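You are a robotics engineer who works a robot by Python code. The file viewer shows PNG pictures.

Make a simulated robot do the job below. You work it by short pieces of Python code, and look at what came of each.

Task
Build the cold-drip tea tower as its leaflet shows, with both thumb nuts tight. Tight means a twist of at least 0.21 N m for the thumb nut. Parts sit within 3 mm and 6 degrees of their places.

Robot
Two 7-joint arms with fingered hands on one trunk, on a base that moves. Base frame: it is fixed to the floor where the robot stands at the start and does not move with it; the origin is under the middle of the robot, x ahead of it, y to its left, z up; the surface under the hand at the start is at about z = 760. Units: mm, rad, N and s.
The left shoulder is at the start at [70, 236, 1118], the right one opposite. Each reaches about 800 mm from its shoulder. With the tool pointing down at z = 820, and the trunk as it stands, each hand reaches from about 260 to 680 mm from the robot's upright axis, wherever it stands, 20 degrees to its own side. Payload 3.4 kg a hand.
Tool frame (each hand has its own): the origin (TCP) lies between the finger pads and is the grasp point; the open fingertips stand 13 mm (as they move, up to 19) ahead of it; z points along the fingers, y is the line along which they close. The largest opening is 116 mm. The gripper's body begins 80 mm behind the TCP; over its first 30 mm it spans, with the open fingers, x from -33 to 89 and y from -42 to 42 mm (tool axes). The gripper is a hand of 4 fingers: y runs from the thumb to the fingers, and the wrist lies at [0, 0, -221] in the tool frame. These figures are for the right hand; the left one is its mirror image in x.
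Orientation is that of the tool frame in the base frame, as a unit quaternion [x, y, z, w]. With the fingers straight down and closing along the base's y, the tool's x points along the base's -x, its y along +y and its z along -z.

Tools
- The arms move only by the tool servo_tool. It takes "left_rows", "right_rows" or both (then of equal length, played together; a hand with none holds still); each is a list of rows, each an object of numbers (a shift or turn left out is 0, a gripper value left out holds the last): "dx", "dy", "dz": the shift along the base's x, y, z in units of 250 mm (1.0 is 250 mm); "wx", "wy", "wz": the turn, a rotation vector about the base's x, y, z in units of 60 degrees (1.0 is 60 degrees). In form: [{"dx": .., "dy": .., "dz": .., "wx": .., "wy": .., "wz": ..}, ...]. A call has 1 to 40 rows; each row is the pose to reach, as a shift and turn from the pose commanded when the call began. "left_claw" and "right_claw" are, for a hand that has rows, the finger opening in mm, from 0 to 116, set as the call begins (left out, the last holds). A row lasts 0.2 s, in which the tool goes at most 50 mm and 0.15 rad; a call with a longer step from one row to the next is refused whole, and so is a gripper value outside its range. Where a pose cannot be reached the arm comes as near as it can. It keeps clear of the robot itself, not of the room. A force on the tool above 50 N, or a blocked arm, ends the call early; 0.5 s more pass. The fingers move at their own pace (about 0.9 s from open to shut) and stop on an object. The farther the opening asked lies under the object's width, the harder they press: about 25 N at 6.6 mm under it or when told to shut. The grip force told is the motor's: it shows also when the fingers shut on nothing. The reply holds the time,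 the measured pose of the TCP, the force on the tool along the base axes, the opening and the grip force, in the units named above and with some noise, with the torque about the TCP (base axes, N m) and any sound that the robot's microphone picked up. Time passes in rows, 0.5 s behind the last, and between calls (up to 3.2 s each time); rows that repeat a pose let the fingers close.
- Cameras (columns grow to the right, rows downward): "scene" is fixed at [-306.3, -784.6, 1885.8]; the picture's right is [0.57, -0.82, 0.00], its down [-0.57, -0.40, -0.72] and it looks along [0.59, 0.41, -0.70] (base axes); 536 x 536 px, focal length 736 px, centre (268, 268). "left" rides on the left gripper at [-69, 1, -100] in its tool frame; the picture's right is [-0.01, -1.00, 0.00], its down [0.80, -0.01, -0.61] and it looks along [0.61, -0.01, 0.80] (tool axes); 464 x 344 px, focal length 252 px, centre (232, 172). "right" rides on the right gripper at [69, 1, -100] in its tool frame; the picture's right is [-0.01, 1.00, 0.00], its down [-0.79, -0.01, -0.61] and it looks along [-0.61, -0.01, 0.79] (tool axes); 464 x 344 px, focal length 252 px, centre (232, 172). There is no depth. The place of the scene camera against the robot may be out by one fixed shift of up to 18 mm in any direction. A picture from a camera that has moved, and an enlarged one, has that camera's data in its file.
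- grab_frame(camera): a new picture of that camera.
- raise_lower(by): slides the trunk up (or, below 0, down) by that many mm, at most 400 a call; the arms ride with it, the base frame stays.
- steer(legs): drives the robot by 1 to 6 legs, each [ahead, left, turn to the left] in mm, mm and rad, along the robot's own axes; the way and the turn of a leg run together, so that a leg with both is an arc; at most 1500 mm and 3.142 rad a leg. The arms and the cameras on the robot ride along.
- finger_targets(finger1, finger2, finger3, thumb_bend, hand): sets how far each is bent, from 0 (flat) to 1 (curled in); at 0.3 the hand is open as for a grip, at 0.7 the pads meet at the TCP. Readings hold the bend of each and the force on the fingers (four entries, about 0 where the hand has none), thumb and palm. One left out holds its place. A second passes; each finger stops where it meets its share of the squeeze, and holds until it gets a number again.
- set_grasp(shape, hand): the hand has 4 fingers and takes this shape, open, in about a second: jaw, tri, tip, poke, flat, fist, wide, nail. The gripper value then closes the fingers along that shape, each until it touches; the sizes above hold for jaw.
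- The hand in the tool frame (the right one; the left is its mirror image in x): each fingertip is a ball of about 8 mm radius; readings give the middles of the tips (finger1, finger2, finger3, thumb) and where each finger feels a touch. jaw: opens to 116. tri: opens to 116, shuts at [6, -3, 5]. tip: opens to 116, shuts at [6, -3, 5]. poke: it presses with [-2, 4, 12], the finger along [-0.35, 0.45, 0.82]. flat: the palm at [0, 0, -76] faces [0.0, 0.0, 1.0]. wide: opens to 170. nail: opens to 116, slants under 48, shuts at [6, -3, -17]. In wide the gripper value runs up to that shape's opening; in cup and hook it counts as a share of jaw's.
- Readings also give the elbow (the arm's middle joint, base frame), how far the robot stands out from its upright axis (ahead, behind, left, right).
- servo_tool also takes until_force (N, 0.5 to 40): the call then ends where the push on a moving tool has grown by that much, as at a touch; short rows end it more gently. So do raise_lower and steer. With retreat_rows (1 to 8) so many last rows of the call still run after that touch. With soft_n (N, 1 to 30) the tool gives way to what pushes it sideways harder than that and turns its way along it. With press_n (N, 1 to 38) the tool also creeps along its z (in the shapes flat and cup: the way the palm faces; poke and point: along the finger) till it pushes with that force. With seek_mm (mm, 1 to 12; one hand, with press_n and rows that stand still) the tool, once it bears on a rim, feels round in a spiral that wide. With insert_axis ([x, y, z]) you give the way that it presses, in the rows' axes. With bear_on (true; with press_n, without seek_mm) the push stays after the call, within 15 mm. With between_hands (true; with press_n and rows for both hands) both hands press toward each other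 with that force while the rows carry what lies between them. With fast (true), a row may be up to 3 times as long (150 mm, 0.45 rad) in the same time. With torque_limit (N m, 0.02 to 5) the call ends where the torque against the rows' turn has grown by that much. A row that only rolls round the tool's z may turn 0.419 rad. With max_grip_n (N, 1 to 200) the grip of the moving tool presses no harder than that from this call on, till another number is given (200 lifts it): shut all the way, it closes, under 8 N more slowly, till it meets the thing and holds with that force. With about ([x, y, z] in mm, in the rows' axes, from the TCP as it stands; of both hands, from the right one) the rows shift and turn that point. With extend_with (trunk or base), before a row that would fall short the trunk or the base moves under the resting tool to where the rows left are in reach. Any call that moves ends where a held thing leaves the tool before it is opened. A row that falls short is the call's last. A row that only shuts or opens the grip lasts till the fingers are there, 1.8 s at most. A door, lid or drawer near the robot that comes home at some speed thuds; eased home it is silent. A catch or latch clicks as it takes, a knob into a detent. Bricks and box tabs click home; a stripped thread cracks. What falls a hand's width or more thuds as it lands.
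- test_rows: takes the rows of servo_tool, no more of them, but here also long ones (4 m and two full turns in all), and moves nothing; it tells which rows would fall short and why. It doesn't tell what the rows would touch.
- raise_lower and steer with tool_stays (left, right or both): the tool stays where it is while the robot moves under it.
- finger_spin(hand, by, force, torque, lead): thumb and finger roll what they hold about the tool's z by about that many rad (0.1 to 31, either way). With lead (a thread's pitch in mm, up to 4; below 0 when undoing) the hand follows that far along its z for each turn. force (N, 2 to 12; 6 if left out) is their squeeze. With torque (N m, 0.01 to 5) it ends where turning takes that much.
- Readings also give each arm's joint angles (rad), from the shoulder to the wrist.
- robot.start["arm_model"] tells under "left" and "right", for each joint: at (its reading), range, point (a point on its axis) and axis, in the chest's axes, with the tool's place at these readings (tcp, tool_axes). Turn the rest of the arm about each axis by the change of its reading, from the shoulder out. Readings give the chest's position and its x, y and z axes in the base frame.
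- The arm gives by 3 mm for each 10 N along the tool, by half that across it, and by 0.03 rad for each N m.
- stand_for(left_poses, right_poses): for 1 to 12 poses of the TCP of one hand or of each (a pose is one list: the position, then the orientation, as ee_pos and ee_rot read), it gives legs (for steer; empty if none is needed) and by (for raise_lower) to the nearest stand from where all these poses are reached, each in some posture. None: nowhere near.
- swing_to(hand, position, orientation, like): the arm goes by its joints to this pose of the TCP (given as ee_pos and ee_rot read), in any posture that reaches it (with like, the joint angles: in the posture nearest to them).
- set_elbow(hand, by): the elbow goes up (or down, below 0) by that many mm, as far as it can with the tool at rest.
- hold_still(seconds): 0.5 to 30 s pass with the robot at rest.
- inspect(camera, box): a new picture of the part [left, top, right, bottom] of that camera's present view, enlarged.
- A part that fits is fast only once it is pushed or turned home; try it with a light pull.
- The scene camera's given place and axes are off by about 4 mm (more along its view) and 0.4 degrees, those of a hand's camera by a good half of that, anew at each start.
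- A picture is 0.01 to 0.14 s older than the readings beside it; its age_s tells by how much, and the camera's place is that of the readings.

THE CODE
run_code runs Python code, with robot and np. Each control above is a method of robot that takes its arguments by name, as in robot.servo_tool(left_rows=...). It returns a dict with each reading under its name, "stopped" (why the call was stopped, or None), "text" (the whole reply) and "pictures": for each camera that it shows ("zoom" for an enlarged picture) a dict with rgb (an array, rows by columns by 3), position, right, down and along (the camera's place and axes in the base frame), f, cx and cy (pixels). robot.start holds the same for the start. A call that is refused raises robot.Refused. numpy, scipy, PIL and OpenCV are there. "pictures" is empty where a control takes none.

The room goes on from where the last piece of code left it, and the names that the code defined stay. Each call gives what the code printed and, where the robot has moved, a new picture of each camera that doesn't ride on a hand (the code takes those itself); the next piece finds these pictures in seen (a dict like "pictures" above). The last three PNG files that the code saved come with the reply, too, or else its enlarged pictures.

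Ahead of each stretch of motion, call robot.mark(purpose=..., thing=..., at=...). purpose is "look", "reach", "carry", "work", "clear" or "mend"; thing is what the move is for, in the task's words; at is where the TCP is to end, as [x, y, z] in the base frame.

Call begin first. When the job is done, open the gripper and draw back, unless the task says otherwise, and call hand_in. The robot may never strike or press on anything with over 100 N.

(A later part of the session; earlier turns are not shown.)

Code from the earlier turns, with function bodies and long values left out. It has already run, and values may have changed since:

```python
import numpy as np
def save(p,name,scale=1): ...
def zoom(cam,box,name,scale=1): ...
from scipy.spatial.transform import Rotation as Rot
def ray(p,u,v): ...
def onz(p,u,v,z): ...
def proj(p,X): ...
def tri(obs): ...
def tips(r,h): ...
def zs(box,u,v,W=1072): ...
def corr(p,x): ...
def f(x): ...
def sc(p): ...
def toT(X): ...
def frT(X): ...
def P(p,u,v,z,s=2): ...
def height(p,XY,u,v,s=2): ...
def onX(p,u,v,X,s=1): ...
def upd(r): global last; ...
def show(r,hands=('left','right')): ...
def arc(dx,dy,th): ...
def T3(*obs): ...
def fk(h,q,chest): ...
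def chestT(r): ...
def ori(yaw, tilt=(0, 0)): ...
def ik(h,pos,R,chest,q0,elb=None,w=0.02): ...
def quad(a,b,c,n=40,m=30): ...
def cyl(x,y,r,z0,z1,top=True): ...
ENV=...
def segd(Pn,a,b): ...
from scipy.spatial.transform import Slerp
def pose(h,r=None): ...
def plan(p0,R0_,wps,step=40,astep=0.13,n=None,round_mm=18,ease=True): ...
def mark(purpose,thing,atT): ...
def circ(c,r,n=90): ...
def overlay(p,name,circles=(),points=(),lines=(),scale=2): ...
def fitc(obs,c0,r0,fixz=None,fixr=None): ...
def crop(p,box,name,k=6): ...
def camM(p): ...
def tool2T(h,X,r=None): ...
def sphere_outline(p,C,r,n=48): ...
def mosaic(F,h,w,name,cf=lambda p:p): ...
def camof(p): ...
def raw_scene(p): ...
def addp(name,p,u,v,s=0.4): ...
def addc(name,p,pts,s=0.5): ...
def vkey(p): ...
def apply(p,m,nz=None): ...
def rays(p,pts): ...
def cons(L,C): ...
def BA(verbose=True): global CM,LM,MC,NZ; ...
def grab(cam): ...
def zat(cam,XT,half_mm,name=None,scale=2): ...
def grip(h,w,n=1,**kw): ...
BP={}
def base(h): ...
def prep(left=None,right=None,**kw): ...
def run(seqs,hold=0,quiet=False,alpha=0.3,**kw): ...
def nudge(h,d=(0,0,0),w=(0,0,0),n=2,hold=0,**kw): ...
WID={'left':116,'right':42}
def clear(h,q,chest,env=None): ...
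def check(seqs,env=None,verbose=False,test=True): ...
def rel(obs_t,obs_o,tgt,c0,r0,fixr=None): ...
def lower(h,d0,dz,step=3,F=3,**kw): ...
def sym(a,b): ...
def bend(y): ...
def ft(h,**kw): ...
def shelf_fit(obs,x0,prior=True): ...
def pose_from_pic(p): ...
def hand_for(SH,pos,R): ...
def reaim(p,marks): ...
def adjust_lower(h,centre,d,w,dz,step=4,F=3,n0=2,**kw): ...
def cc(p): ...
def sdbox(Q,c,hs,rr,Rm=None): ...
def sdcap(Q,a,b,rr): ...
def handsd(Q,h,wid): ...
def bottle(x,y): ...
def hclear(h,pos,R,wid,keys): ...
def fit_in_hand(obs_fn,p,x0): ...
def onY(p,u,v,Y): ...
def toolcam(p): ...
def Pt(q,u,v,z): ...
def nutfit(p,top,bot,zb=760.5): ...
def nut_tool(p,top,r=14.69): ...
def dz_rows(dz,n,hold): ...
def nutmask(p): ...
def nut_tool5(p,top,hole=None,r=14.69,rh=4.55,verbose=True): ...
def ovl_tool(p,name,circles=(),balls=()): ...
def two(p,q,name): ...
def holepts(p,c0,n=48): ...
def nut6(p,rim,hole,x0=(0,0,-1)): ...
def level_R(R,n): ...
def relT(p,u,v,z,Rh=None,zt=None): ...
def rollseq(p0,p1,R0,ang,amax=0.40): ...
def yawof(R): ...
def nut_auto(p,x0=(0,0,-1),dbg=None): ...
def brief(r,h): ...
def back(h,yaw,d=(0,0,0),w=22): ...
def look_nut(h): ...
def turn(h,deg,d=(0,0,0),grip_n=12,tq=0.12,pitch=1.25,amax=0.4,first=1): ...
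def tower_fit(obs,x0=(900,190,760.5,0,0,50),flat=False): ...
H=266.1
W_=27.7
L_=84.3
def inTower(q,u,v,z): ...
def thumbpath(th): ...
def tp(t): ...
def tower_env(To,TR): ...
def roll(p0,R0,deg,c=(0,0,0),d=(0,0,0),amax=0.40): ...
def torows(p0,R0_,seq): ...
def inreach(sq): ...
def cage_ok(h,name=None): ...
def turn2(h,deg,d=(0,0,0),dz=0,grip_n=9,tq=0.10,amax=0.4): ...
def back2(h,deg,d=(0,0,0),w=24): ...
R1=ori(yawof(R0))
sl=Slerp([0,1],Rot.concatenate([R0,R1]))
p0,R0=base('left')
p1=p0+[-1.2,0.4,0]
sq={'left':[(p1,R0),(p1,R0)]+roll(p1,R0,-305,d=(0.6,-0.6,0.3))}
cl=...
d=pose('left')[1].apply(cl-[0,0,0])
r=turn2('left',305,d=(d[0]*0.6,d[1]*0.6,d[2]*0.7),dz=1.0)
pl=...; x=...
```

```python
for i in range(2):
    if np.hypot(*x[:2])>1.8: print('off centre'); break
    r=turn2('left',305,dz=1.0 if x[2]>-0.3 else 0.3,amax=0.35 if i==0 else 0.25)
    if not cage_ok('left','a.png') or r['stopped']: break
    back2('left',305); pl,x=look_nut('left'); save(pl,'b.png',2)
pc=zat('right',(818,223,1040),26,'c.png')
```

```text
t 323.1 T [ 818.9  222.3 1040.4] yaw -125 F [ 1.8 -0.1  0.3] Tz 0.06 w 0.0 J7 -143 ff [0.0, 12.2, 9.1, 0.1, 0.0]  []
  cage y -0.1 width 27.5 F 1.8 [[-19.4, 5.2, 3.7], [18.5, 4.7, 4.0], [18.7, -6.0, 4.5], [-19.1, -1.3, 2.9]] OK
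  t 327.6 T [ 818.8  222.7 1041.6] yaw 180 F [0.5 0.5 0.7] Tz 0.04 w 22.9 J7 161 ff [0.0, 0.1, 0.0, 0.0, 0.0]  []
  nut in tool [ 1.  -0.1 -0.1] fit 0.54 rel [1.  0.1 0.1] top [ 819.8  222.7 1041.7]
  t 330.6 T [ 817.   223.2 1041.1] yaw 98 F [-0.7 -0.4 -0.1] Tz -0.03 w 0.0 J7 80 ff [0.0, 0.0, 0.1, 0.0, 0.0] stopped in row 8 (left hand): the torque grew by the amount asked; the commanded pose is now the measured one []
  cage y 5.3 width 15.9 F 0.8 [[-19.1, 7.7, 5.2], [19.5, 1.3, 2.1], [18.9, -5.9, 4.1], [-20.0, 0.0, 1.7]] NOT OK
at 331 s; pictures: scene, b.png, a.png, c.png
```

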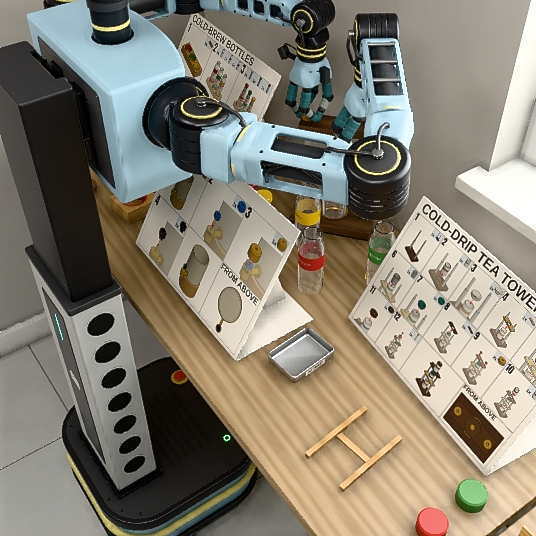

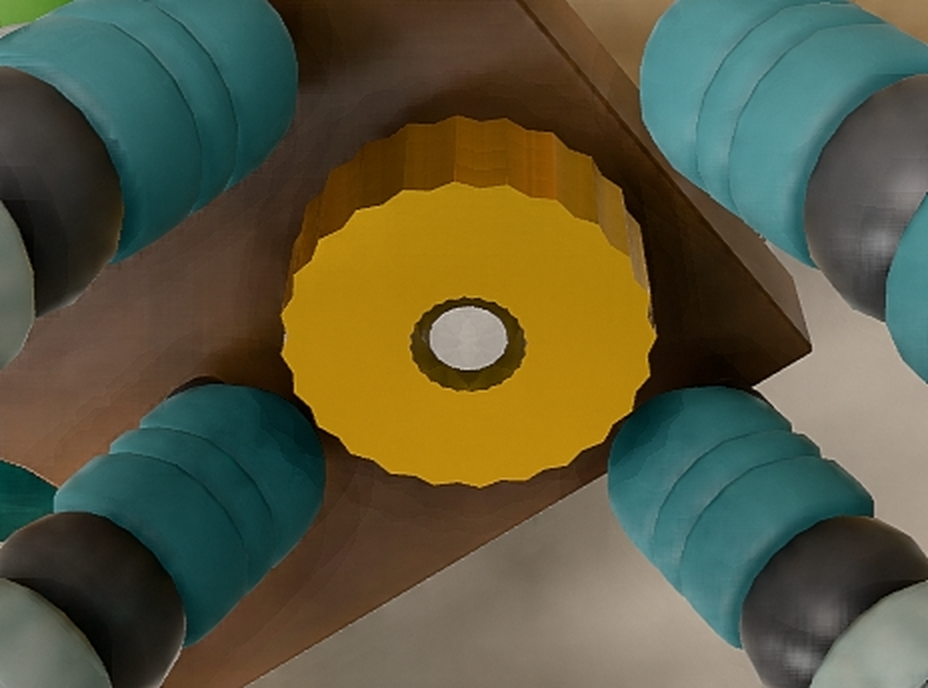

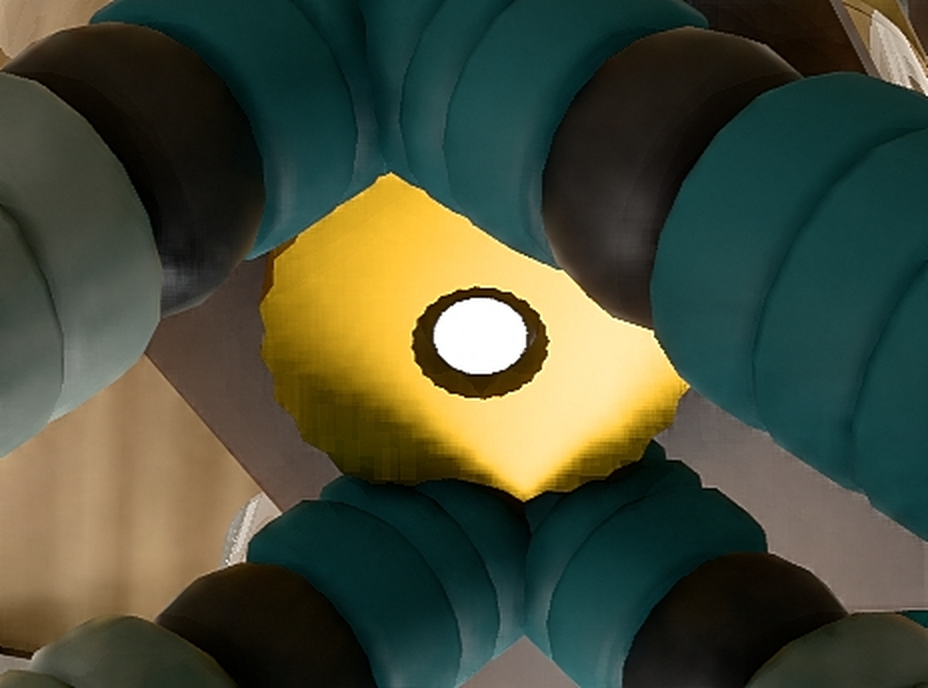

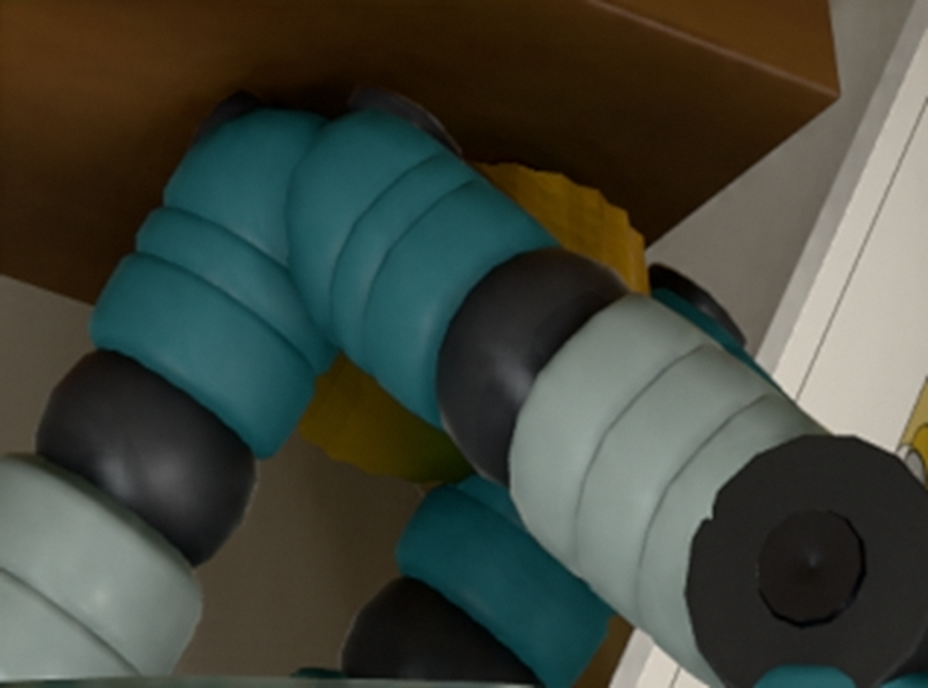

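```python
BP.clear(); p0,R0=pose('left')
q=toolcam(zat('left',tool2T('left',(0,0,-1)),22)); 
NLc=np.array([818.9,222.7,1041.9]); c0=R0.inv().apply(NLc-p0); print(c0)
def shift_to_pinch(p0,R0,N,yaw1,c1,n):
    c0=R0.inv().apply(N-p0); sl=Slerp([0,1],Rot.concatenate([R0,ori(yaw1)])); v=np.array([0.5]+[1]*(n-2)+[0.4]); s=np.cumsum(v)/v.sum()
    return [(N-sl(t).apply(c0+(np.array(c1,float)-c0)*t),sl(t)) for t in s]
sq={'left':[(p0,R0)]*2+shift_to_pinch(p0,R0,NLc,148,(19,0,0.3),8)}
assert inreach(sq); r=run(sq,left_claw=42,alpha=0.3); print(r['left_fingertips'])
pl=zat('left',tool2T('left',(19,0,0)),26,'b.png'); print(nut_auto(pl,(19,0,0)))
pc=zat('right',(818,223,1040),36,'c.png')
```

```text
[ 0.8 -1.8 -0.8]
t 333.8 stopped None
left T [ 804.3  230.7 1043. ] yaw 148.4 tilt(mrad) [0.2 2. ] F [-0.   0.9 -0.2] Tq(Nmm) [  8.3  35.1 -30. ] w 42.8 gf 0.1
   elbow [ 689.1  513.6 1244.1] q(deg) [ 84.3  17.7 -84.2  92.4 -95.5  94.3 132.5] ff [0.1, 0.1, 0.1, 0.0, 0.0, 0.0]
robot T [356.2 221.5] hd 0.06 chest [ 356.3  221.5 1268.2]
  >> left joints allow a turn about the tool's z of: [5.236, -0.698]
[[-19.0, 29.2, 5.5], [18.8, 28.9, 4.3], [19.2, -28.9, 5.6], [-18.8, -28.7, 4.6]]
(array([16.7, -0.6,  0.3]), 0.9202127659574468)
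at 334 s; pictures: scene, b.png, c.png
```

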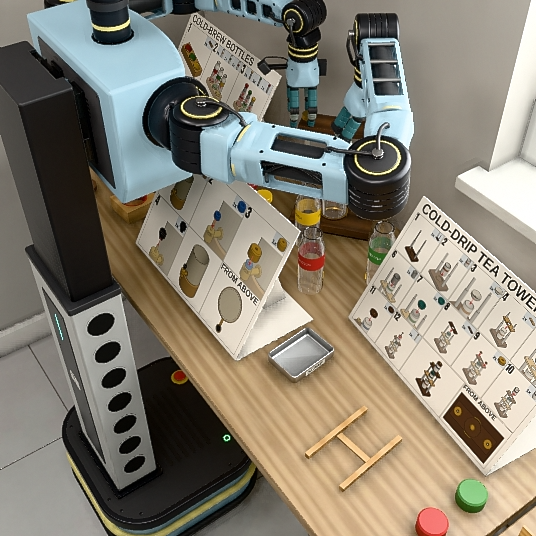

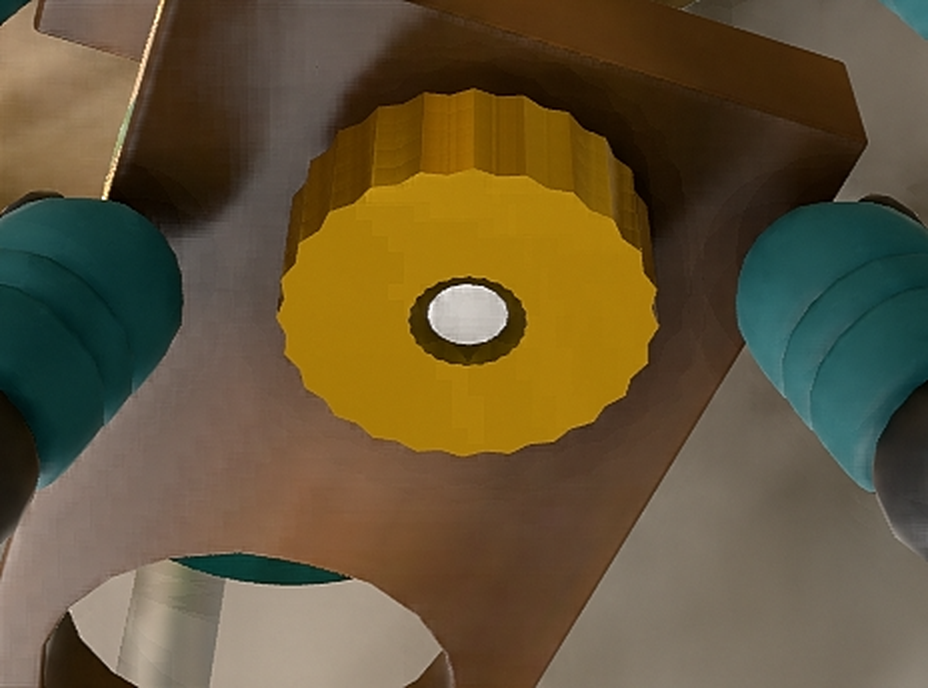

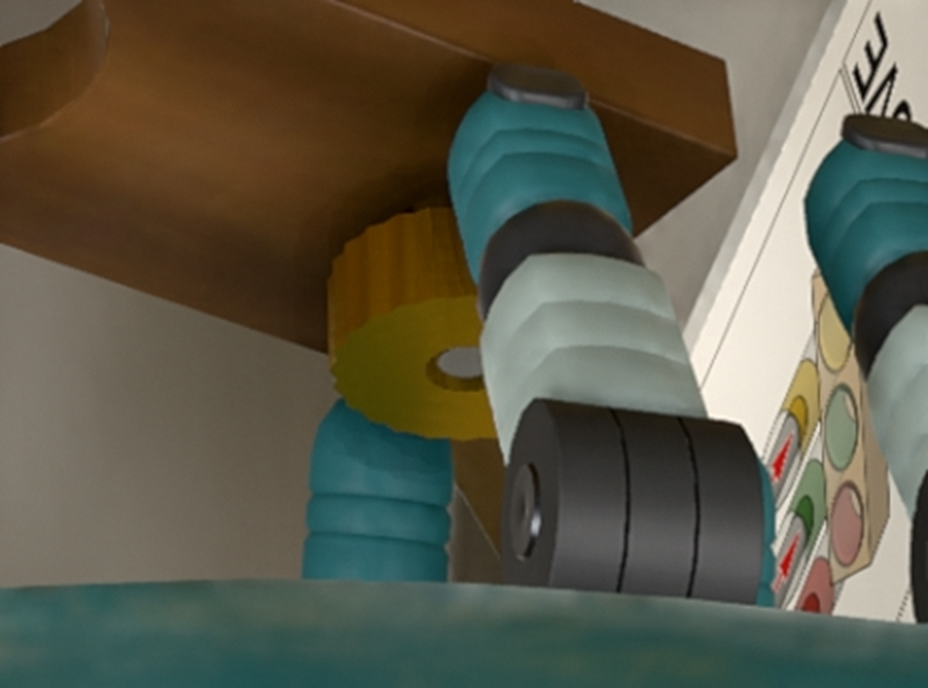

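```python
cl,nl=nut6(pl,[(473,169),(523,174),(573,192),(613,219),(641,252),(656,288),(660,326),(648,363),(626,395),(595,421),(556,442),(514,453),(470,457),(426,453),(383,440),(345,419),(311,390),(286,354),(277,316),(282,277),(299,240),(329,211),(372,187),(422,173)],[],(17,-0.6,0))
d=pose('left')[1].apply(cl-[18.9,0,-0.3]); print(d)
r=nudge('left',d*0.85,n=2,left_claw=35)
pl=zat('left',tool2T('left',(19,0,0)),26,'a.png'); x,fr=nut_auto(pl,(19,0,0)); print(x,fr)
if abs(x[0]-18.6)<1.3 and abs(x[1])<1.5:
    r=grip('left',0,n=2,max_grip_n=200); print(r.get('left_touch'))
    pl2=zat('left',tool2T('left',(19,0,0)),26,'b.png')
```

```text
left top [17.42, -0.71, 1.26] axis deg [0.8, -0.9] phase 0.4 rh 4.41 rms 1.9 px
[-0.9  1.4 -1.6]
t 335.1 stopped None
left T [ 802.9  233.5 1040.9] yaw 148.3 tilt(mrad) [0.2 2. ] F [ 0.3 -0.6  0.7] Tq(Nmm) [-49.3 -39.7  40. ] w 34.6 gf 0.1
   elbow [ 687.6  518.2 1242.8] q(deg) [ 84.1  18.1 -84.2  93.  -95.5  94.2 132.6] ff [0.0, 0.2, 0.1, 0.1, 0.0, 0.1]
robot T [356.2 221.5] hd 0.06 chest [ 356.3  221.5 1268.2]
  >> left joints allow a turn about the tool's z of: [5.236, -0.698]
[18.5 -0.1 -0.5] 0.8563829787234043
t 340.4 stopped None
left T [ 802.8  233.5 1040.6] yaw 148.3 tilt(mrad) [0.2 2. ] F [ 0.2 -0.7 -0.3] Tq(Nmm) [-16.3  15.3 -40. ] w 8.3 gf 25.6
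   elbow [ 687.6  518.2 1242.8] q(deg) [ 84.1  18.1 -84.2  92.9 -95.5  94.2 132.5] ff [0.1, 22.5, 21.7, 0.1, 0.0, 0.1]
robot T [356.2 221.5] hd 0.06 chest [ 356.3  221.3 1268.2]
  >> left joints allow a turn about the tool's z of: [5.236, -0.698]
   tips [[-19.1, 3.9, 3.6], [19.2, 18.1, 4.5], [19.3, -17.2, 3.5], [-19.4, -4.5, 2.5]] [0.72, 0.63, 0.63, 0.74]
[None, [19.3, 12.8, 3.8], [17.5, -14.6, 4.0], None]
at 341 s; pictures: scene, a.png, b.png
```

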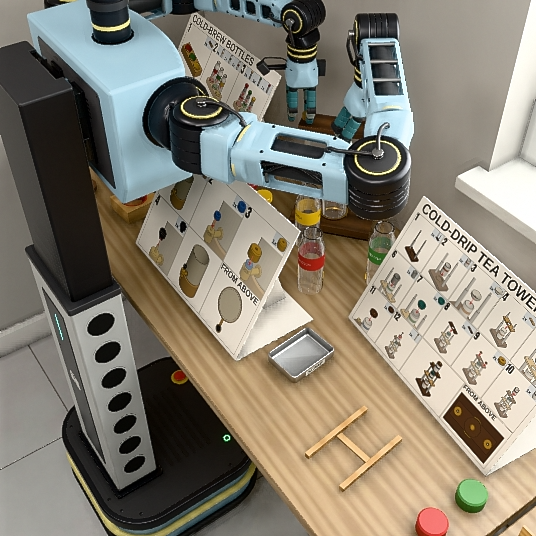

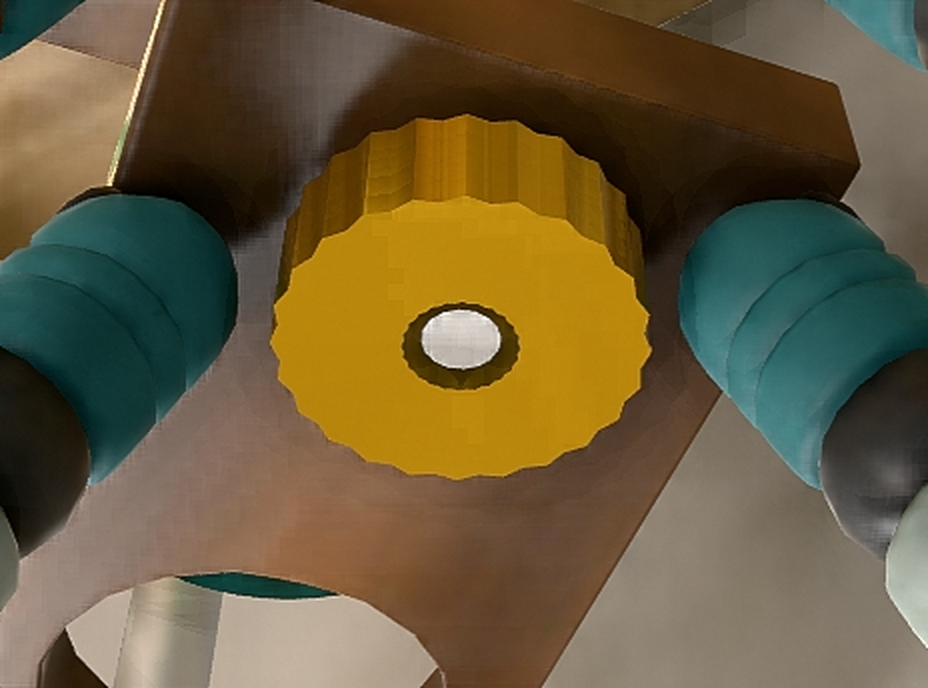

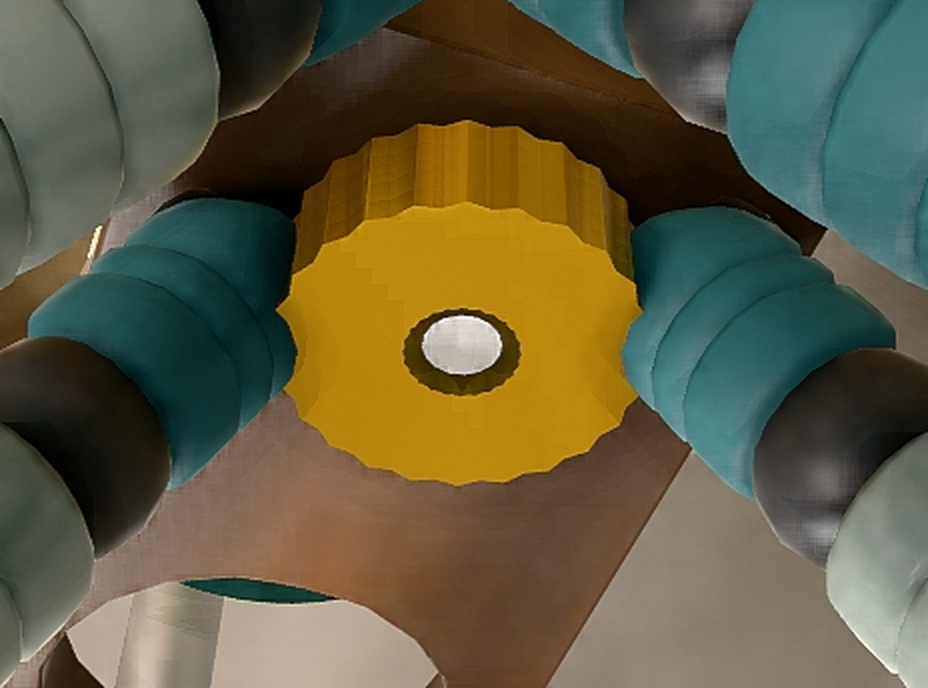

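```python
def twist(h,c,deg,step=0.04,hold=0,**kw):
    p,R=pose(h); n=int(np.ceil(np.radians(deg)/step)); ab=frT(R.apply(c))
    rows=[dict(wz=-deg*(i+1)/n/60) for i in range(n)]; rows+=[rows[-1]]*hold
    r=upd(robot.servo_tool(**{h+'_rows':rows},about=[float(v) for v in ab],**kw)); BP.pop(h,None); show(r,(h,)); print('   tips',r[h+'_fingertips'],r.get(h+'_touch')); return r
r=twist('left',(18.8,0,4),36,torque_limit=0.28)
pl3=zat('left',tool2T('left',(19,0,0)),26,'b.png'); pc=zat('right',(818,223,1040),36,'c.png')
```

```text
t 348.1 stopped None
left T [ 812.3  240.3 1040.6] yaw 113.4 tilt(mrad) [-2.6 -1.1] F [-1.  -3.1 -2.1] Tq(Nmm) [ 10.7  57.3 250. ] w 8.4 gf 25.1
   elbow [ 690.6  521.4 1245.4] q(deg) [ 84.8  19.1 -84.8  91.9 -94.8  93.5  95.6] ff [0.0, 25.2, 23.3, 0.0, 0.0, 0.0]
robot T [356.3 221.4] hd 0.06 chest [ 356.5  220.3 1268.2]
  >> left joints allow a turn about the tool's z of: [4.538, -1.396]
   tips [[-19.1, 3.9, 3.6], [19.2, 18.1, 4.5], [19.3, -17.2, 3.5], [-19.4, -4.5, 2.5]] [None, [18.3, 14.3, 4.3], [19.5, -14.2, 4.2], None]
at 349 s; pictures: scene, b.png, c.png
```

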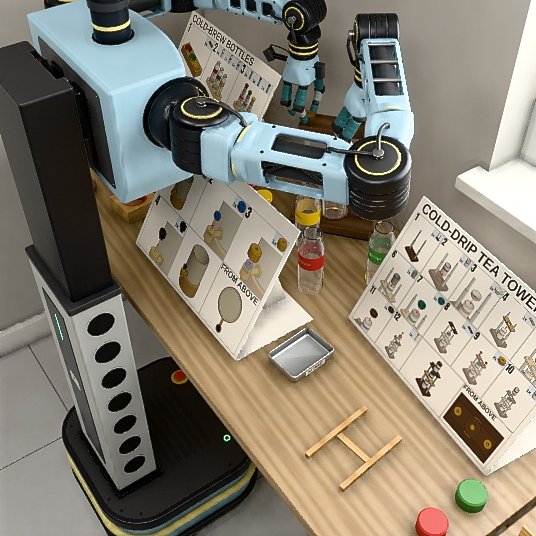

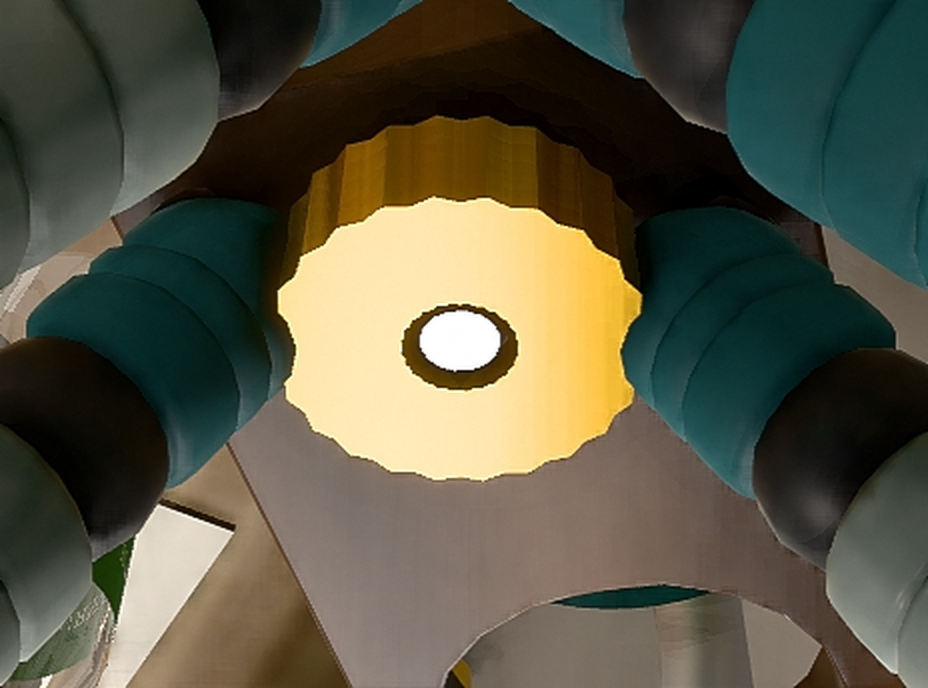

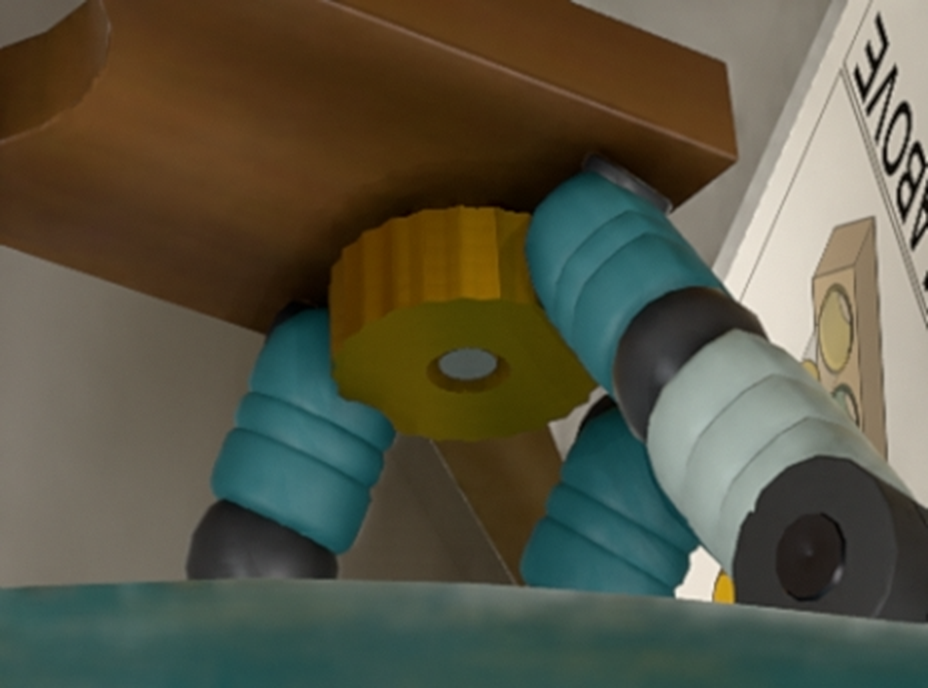

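```python
def nut_torque(h,c,r):
    p,R=pose(h,r); F=toT(r[h+'_wrist_force']); T=toT(r[h+'_torque'])*1000; return T[2]-np.cross(R.apply(c),F)[2],T[2],F
for i in range(4):
    t=robot.grab_frame(camera='left'); print([k for k in t.keys()][:8], t.get('time'),t.get('left_torque'),t.get('left_wrist_force'))
t=robot.test_rows(left_rows=[{}]); print(t['text'])
```

```text
['stopped', 'text', 'taken', 'pictures'] None None None
['stopped', 'text', 'taken', 'pictures'] None None None
['stopped', 'text', 'taken', 'pictures'] None None None
['stopped', 'text', 'taken', 'pictures'] None None None
every row is in reach
left fingertips at the last pose, as now bent (base frame): [[841.0, -39.0, 1037.0], [828.0, -77.0, 1037.0], [864.0, -76.0, 1037.0], [850.0, -38.0, 1038.0]]
at 351 s; pictures: scene
```

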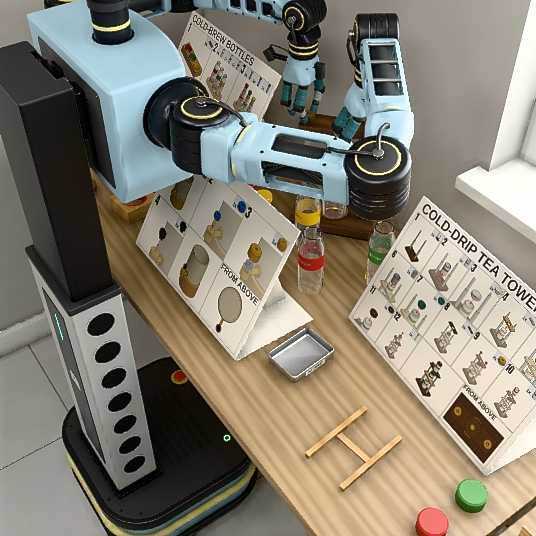

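```python
res=[]
for i in range(4):
    r=upd(robot.hold_still(seconds=0.5)); a=nut_torque('left',(18.8,0,4),r); res.append(a[0]); print(r['time'],round(a[0]),round(a[1]),a[2],toT(r['left_mean force']) if 'left_mean force' in r else '')
print(np.mean(res))
pl4=zat('left',tool2T('left',(19,0,0)),26,'b.png')
```

```text
353.6 266 240 [-0.7 -1.9 -1.8] [-0.4 -2.4 -1.9]
354.2 242 240 [ 0.6 -1.6 -1.6] [-0.8 -2.6 -1.3]
354.7 293 250 [-1.6 -2.  -2. ] [-0.5 -2.6 -1.3]
355.3 245 220 [-0.3 -2.7 -1.5] [-0.4 -2.5 -1.7]
261.1924556254423
at 355 s; pictures: scene, b.png
```

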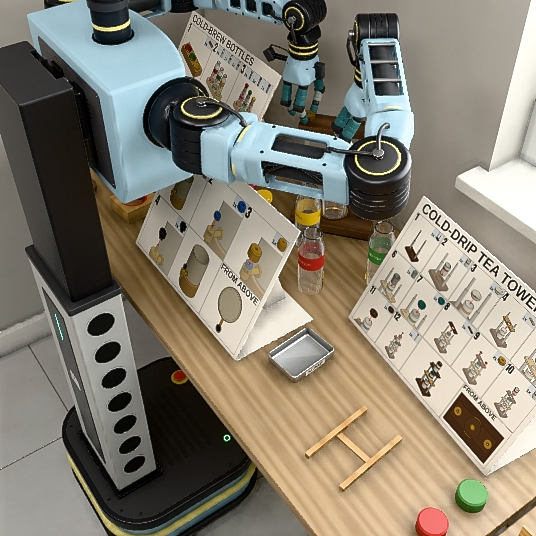

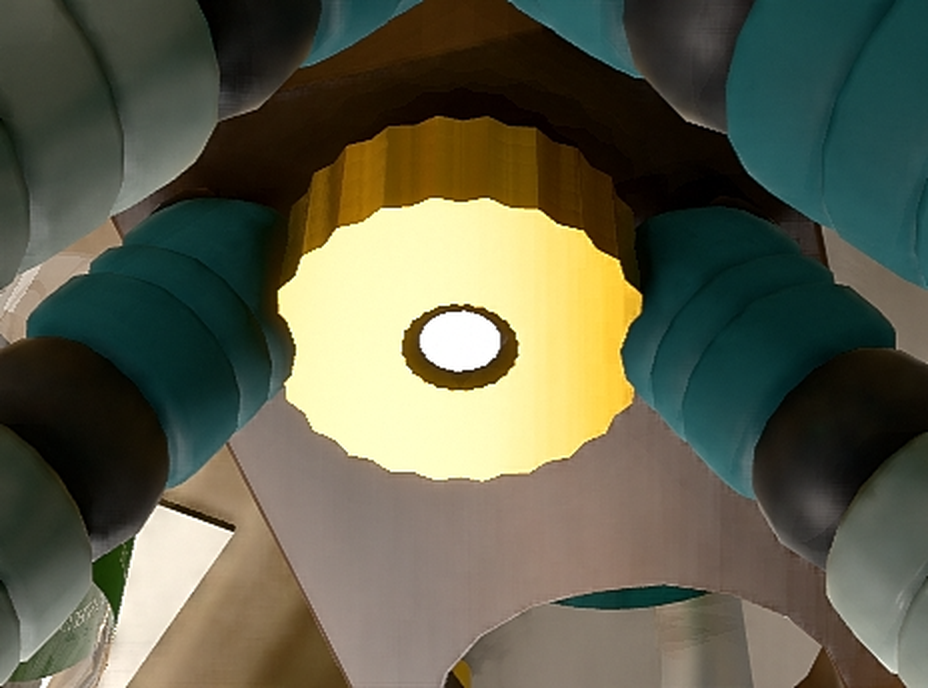

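```python
r=twist('left',(18.8,0,4),7,step=0.03,torque_limit=0.1)
res=[nut_torque('left',(18.8,0,4),r)[0]]
for i in range(2):
    r=upd(robot.hold_still(seconds=0.5)); a=nut_torque('left',(18.8,0,4),r); res.append(a[0]); print(r['time'],round(a[0]),round(a[1]),a[2],toT(r['left_mean force']))
print(res,np.mean(res))
pl4=zat('left',tool2T('left',(19,0,0)),26,'b.png')
```

```text
t 358.9 stopped None
left T [ 814.9  240.8 1039.8] yaw 106.1 tilt(mrad) [-2.7 -0.9] F [-2.7 -2.2 -1.2] Tq(Nmm) [-12.9   5.9 280. ] w 8.4 gf 24.6
   elbow [ 689.   519.3 1248.2] q(deg) [ 84.9  19.  -85.   91.2 -94.7  93.4  87.7] ff [0.0, 25.9, 23.3, 0.0, 0.0, 0.1]
robot T [356.2 221.5] hd 0.06 chest [ 356.   220.3 1268.2]
  >> left joints allow a turn about the tool's z of: [4.538, -1.396]
   tips [[-19.1, 3.9, 3.6], [19.2, 18.1, 4.5], [19.3, -17.2, 3.5], [-19.4, -4.5, 2.5]] [None, [17.6, 13.8, 3.8], [19.1, -13.9, 2.8], None]
359.4 287 250 [-1.8 -0.8 -1.6] [-2.1 -1.9 -1.3]
360.0 303 260 [-1.9 -1.9 -1.3] [-1.9 -1.5 -1.6]
[np.float64(340.30265468029614), np.float64(287.3380927566441), np.float64(303.3625221469515)] 310.3344231946306
at 360 s; pictures: scene, b.png
```

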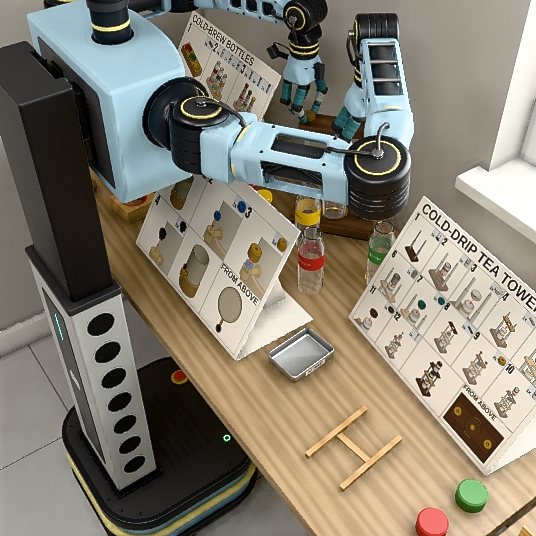

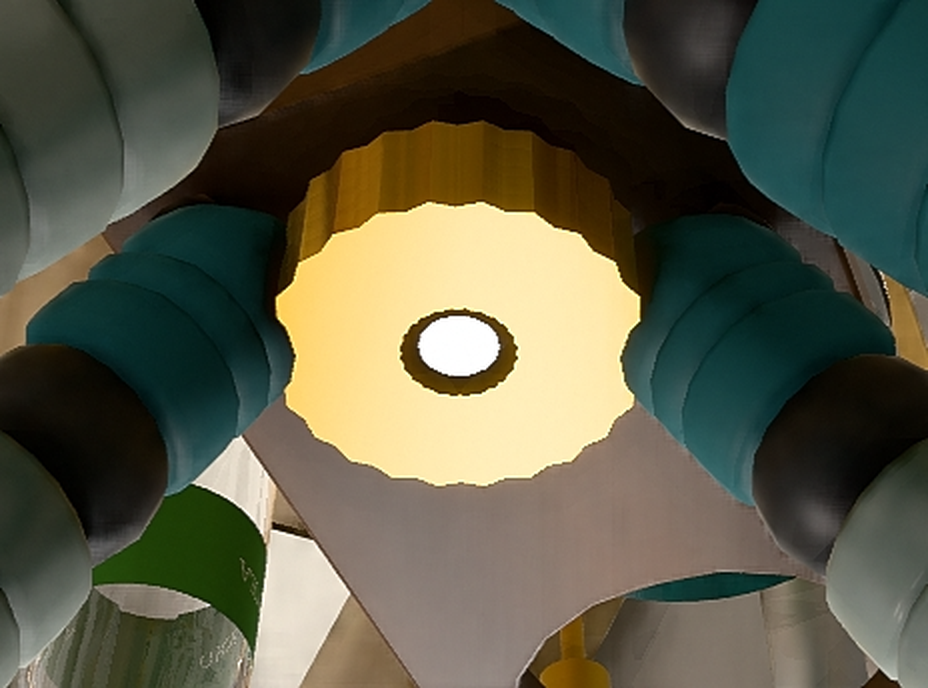

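```python
To=np.array([861.3,170.0,760.5]); TR=Rot.from_euler('z',39.3,degrees=True); ENV['posts']=tower_env(To,TR)
BP.clear(); p0,R0=pose('left')
mark('mend','tea tower',(861.3,170,1022))
r=upd(robot.servo_tool(left_rows=[{}]*2,left_claw=42)); show(r,('left',)); print(r['left_fingertips'])
p0,R0=pose('left')
if r['left_grip_width']>38 and np.linalg.norm(r['left_wrist_force'])<2.5:
    sq=prep(left=[(p0+[0,0,24],R0),(To+[0,0,305],ori(129.3))],step=20,round_mm=6); WID['left']=42; check(sq)
    r=run(sq)
pB=zat('left',(861,170,1026),85,'a.png'); pA=zat('right',(860,170,1000),95,'b.png'); pS=zat('scene',(850,150,830),140,'c.png')
```

```text
t 361.3 stopped None
left T [ 814.   239.5 1041.3] yaw 105.8 tilt(mrad) [-1.8  0.9] F [ 1.  -0.2 -0.3] Tq(Nmm) [ 12.9  -5.9 -10. ] w 42.5 gf 0.2
   elbow [ 689.   520.3 1251.4] q(deg) [ 85.   18.9 -84.9  91.1 -94.7  93.4  87.3] ff [0.0, 0.0, 0.0, 0.0, 0.0, 0.0]
robot T [356.2 221.5] hd 0.06 chest [ 355.9  222.3 1269.5]
  >> left joints allow a turn about the tool's z of: [4.538, -1.396]
[[-19.3, 29.8, 4.3], [18.4, 30.4, 4.4], [19.6, -29.3, 4.6], [-18.6, -29.2, 5.1]]
left 8 rows; min clear [((9, 'f19-1', 'posts'), 0, np.float64(0.0)), ((23, 'f-191', 'posts'), 3, np.float64(0.0)), ((23, 'f19-1', 'posts'), 1, np.float64(0.0))] max err 0.0 end q [ 89.  -1. -84.  63. -94.  95. 102.] elbow [ 698.  426. 1264.]
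test: ['every row is in reach']
t 363.4 stopped None
left T [ 861.9  172.7 1064. ] yaw 129.2 tilt(mrad) [ 3.3 -3. ] F [0.3 0.4 0.2] Tq(Nmm) [  0.   0. -30.] w 42.2 gf 0.0
   elbow [ 691.5  433.5 1262. ] q(deg) [ 88.5   0.1 -83.9  63.6 -94.3  94.6 102.4] ff [0.1, 0.0, 0.0, 0.0, 0.1, 0.1]
robot T [356.2 221.5] hd 0.06 chest [ 356.2  221.9 1269.5]
  >> left joints allow a turn about the tool's z of: [4.712, -1.222]
at 363 s; pictures: scene, a.png, b.png, c.png
```

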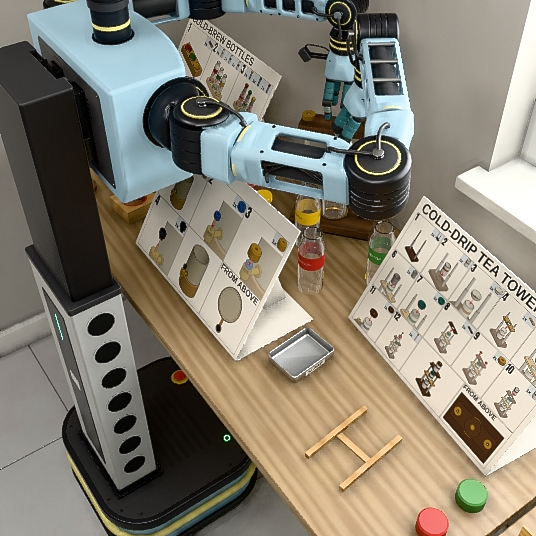

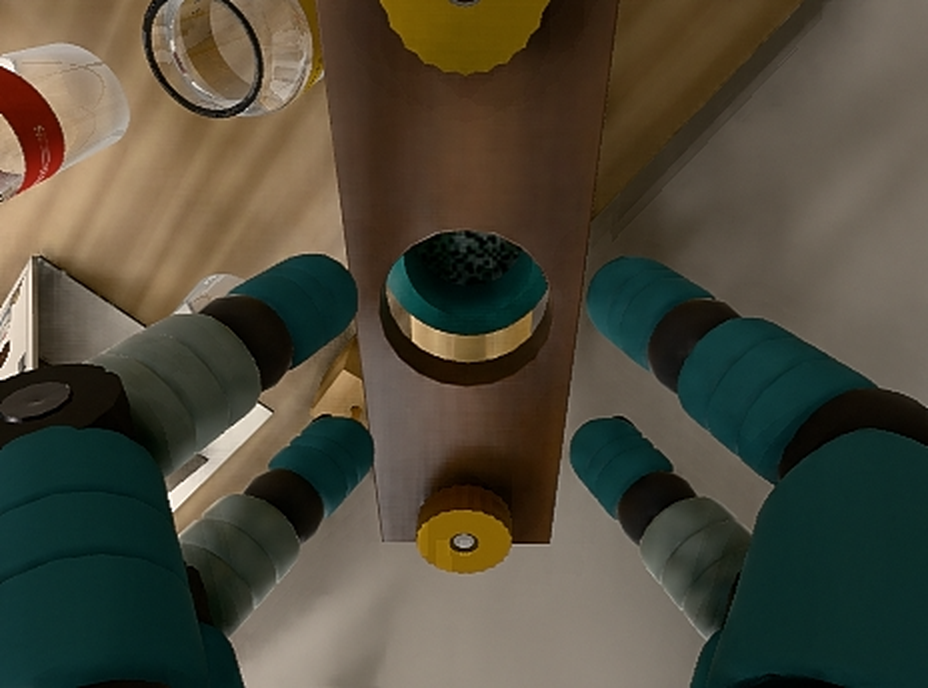

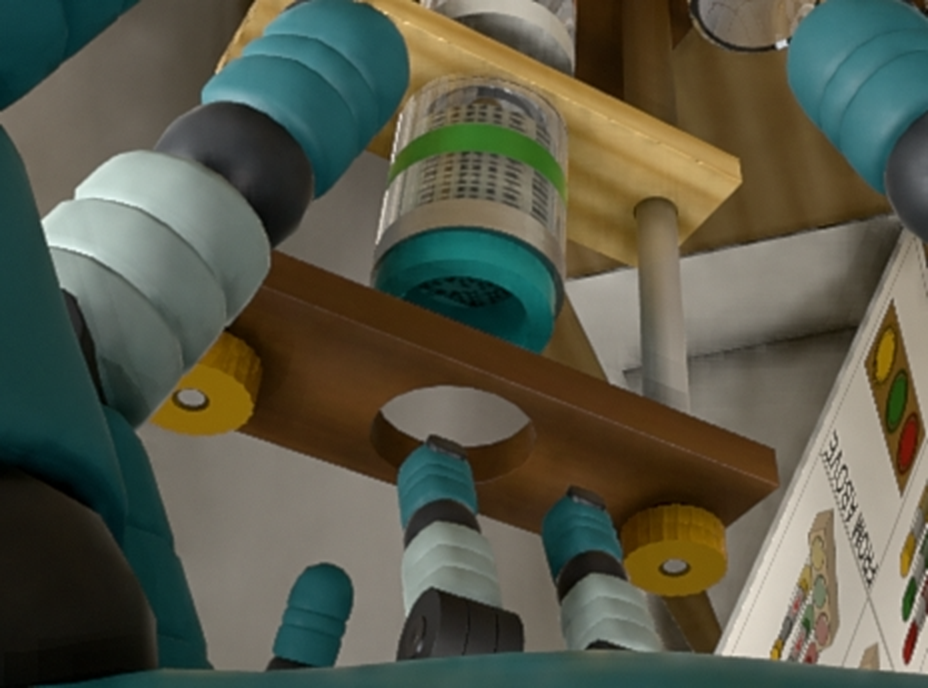

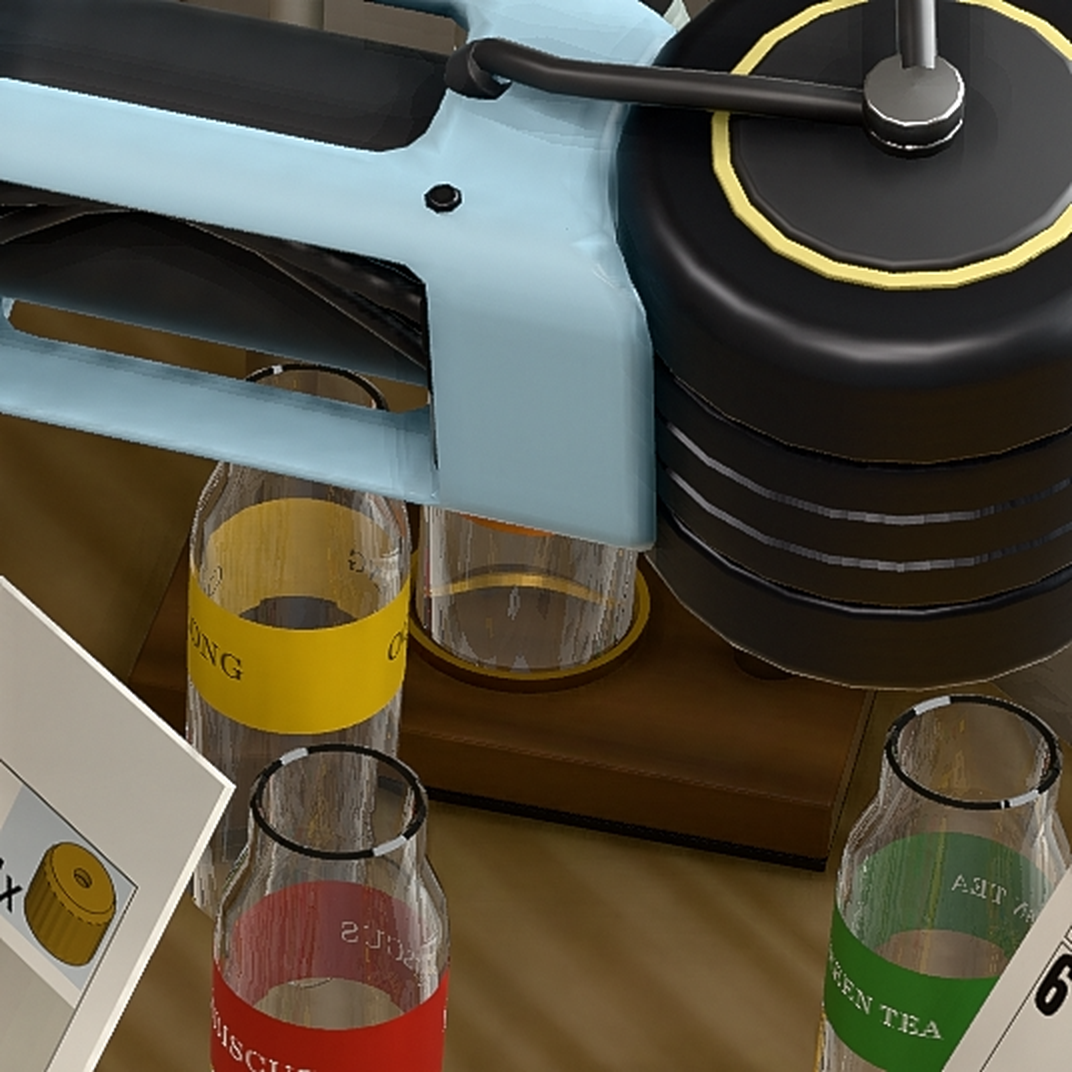

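```python
qa,qb,qs=cc(pA),cc(pB),cc(pS)
hx=fitc([(qb,[(380,303),(551,303),(466,229),(466,386)])],(861,170,1026.6),21.3,fixz=1026.6)
e=[P(qb,u,v,1026.6) for u,v in [(320,0),(382,542),(620,0),(551,544)]]; print(np.round(e,1))
print('yaw',np.degrees(np.arctan2(*(e[0]+e[2]-e[1]-e[3])[1::-1]))-90)
print('ring top',height(qa,(861.3,170),464,301), 'rel centre',relT(pB,466,309,1026.6))
obs=[(qa,(-W_,L_,H),779,486),(qa,(-W_,L_,151),742,182),(qa,(0,-67.8,281.9),190,400),(qa,(0,67.8,281.9),675,568),
     (qb,(-W_,-L_,H),382,542),(qb,(W_,-L_,H),551,544),(qb,(0,-67.8,281.9),463,543),
     (qs,(-55,-95,24),832,808),(qs,(-55,-95,0),826,871),(qs,(-55,95,24),130,682)]
To,TR=tower_fit(obs)
```

```text
circle [861.37, 169.56, 1026.6, 21.27] rms 0.17
[[ 800.6  202.4 1026.6]
 [ 893.    86.4 1026.6]
 [ 842.7  237.5 1026.6]
 [ 936.6  121.4 1026.6]]
yaw 38.75080869914254
ring top [862.7 169.3 982.5] rel centre [ -1.2  -1.6 -37.4]
tower origin [863.1 171.2 760.7] yaw 39.2 tilt 0.55 deg toward az -145 res [0.9 0.7 0.4 0.1 0.4 0.3 1.1 0.6 1.  1. ]
at 363 s; pictures: none, as the robot has not moved
```

```python
g=np.array([861.2,170.3,1018.3]); Rg=ori(129.0); p0,_=base('left')
sq={'left':[(p0+(g-p0)*t,Rg) for t in (0.05,0.22,0.5,0.75,0.93,1)]}
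r=run(sq,left_claw=74)
pB=zat('left',(861,170,1026),60,'a.png')
print('left fingers in tower frame',[TR.inv().apply(tool2T('left',t)-[861.4,169.8,760.5]).round(1).tolist() for t in r['left_fingertips']])
```

```text
t 365.1 stopped None
left T [ 862.   170.5 1018.4] yaw 128.8 tilt(mrad) [2.5 1.4] F [ 0.4  0.8 -0.5] Tq(Nmm) [  4.8  44.5 -30. ] w 73.4 gf 0.1
   elbow [ 696.2  429.8 1241.1] q(deg) [ 84.3  -0.2 -86.8  63.  -96.8  90.1 101.7] ff [0.0, 0.0, 0.1, 0.0, 0.0, 0.1]
robot T [356.2 221.5] hd 0.06 chest [ 356.8  220.5 1268.6]
  >> left joints allow a turn about the tool's z of: [4.712, -1.222]
left fingers in tower frame [[-41.6, 19.4, 253.5], [-42.1, -18.7, 253.9], [48.0, -19.2, 252.3], [48.3, 18.7, 252.2]]
at 365 s; pictures: scene, a.png
```

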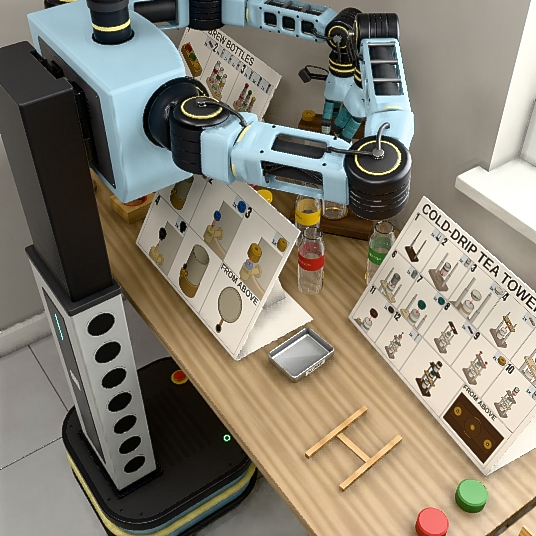

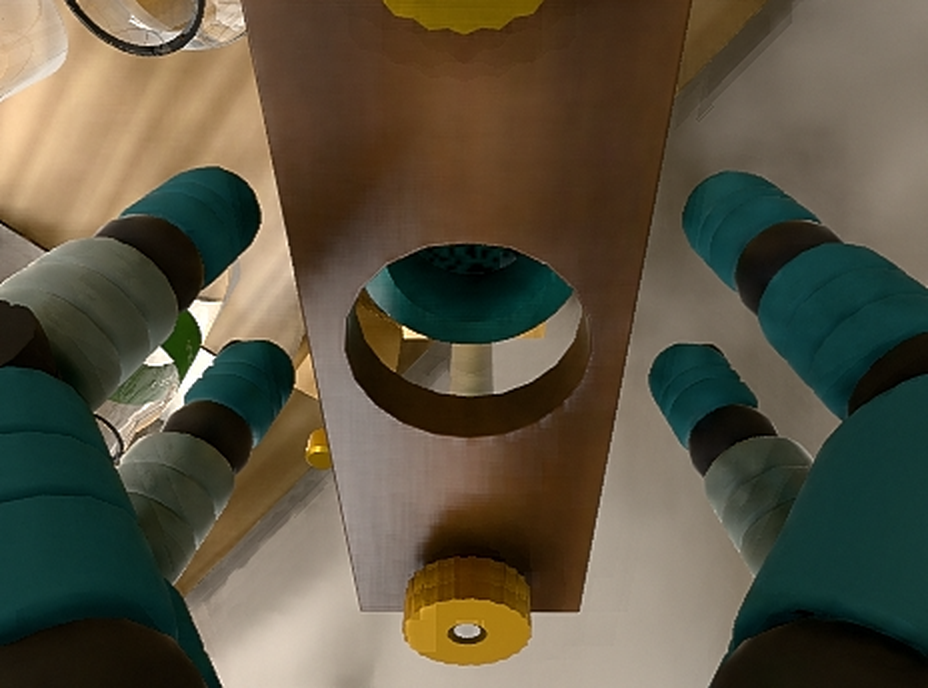

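```python
r=grip('left',0,n=1,max_grip_n=200); print(r.get('left_touch'))
pB=zat('left',(861,170,1026),60,'a.png')
```

```text
t 367.4 stopped None
left T [ 864.2  170.7 1016.1] yaw 128.8 tilt(mrad) [2.5 1.4] F [-0.4 -0.6 -7.5] Tq(Nmm) [-12.9   5.9 -40. ] w 47.7 gf 25.2
   elbow [ 693.3  430.3 1241.1] q(deg) [ 84.1   0.1 -86.9  63.8 -96.9  90.  102. ] ff [23.0, 23.5, 21.6, 0.0, 23.9, 0.0]
robot T [356.2 221.5] hd 0.06 chest [ 359.7  219.9 1268.7]
  >> left joints allow a turn about the tool's z of: [4.712, -1.222]
   tips [[-18.6, 32.3, 5.4], [19.5, 32.1, 5.4], [18.8, -31.9, 5.6], [-18.6, -30.9, 4.1]] [0.53, 0.53, 0.54, 0.53]
[[-19.2, 29.1, 0.8], [18.6, 28.8, 1.0], [19.0, -26.6, 0.6], [-18.7, -27.1, 1.1]]
at 367 s; pictures: scene, a.png
```

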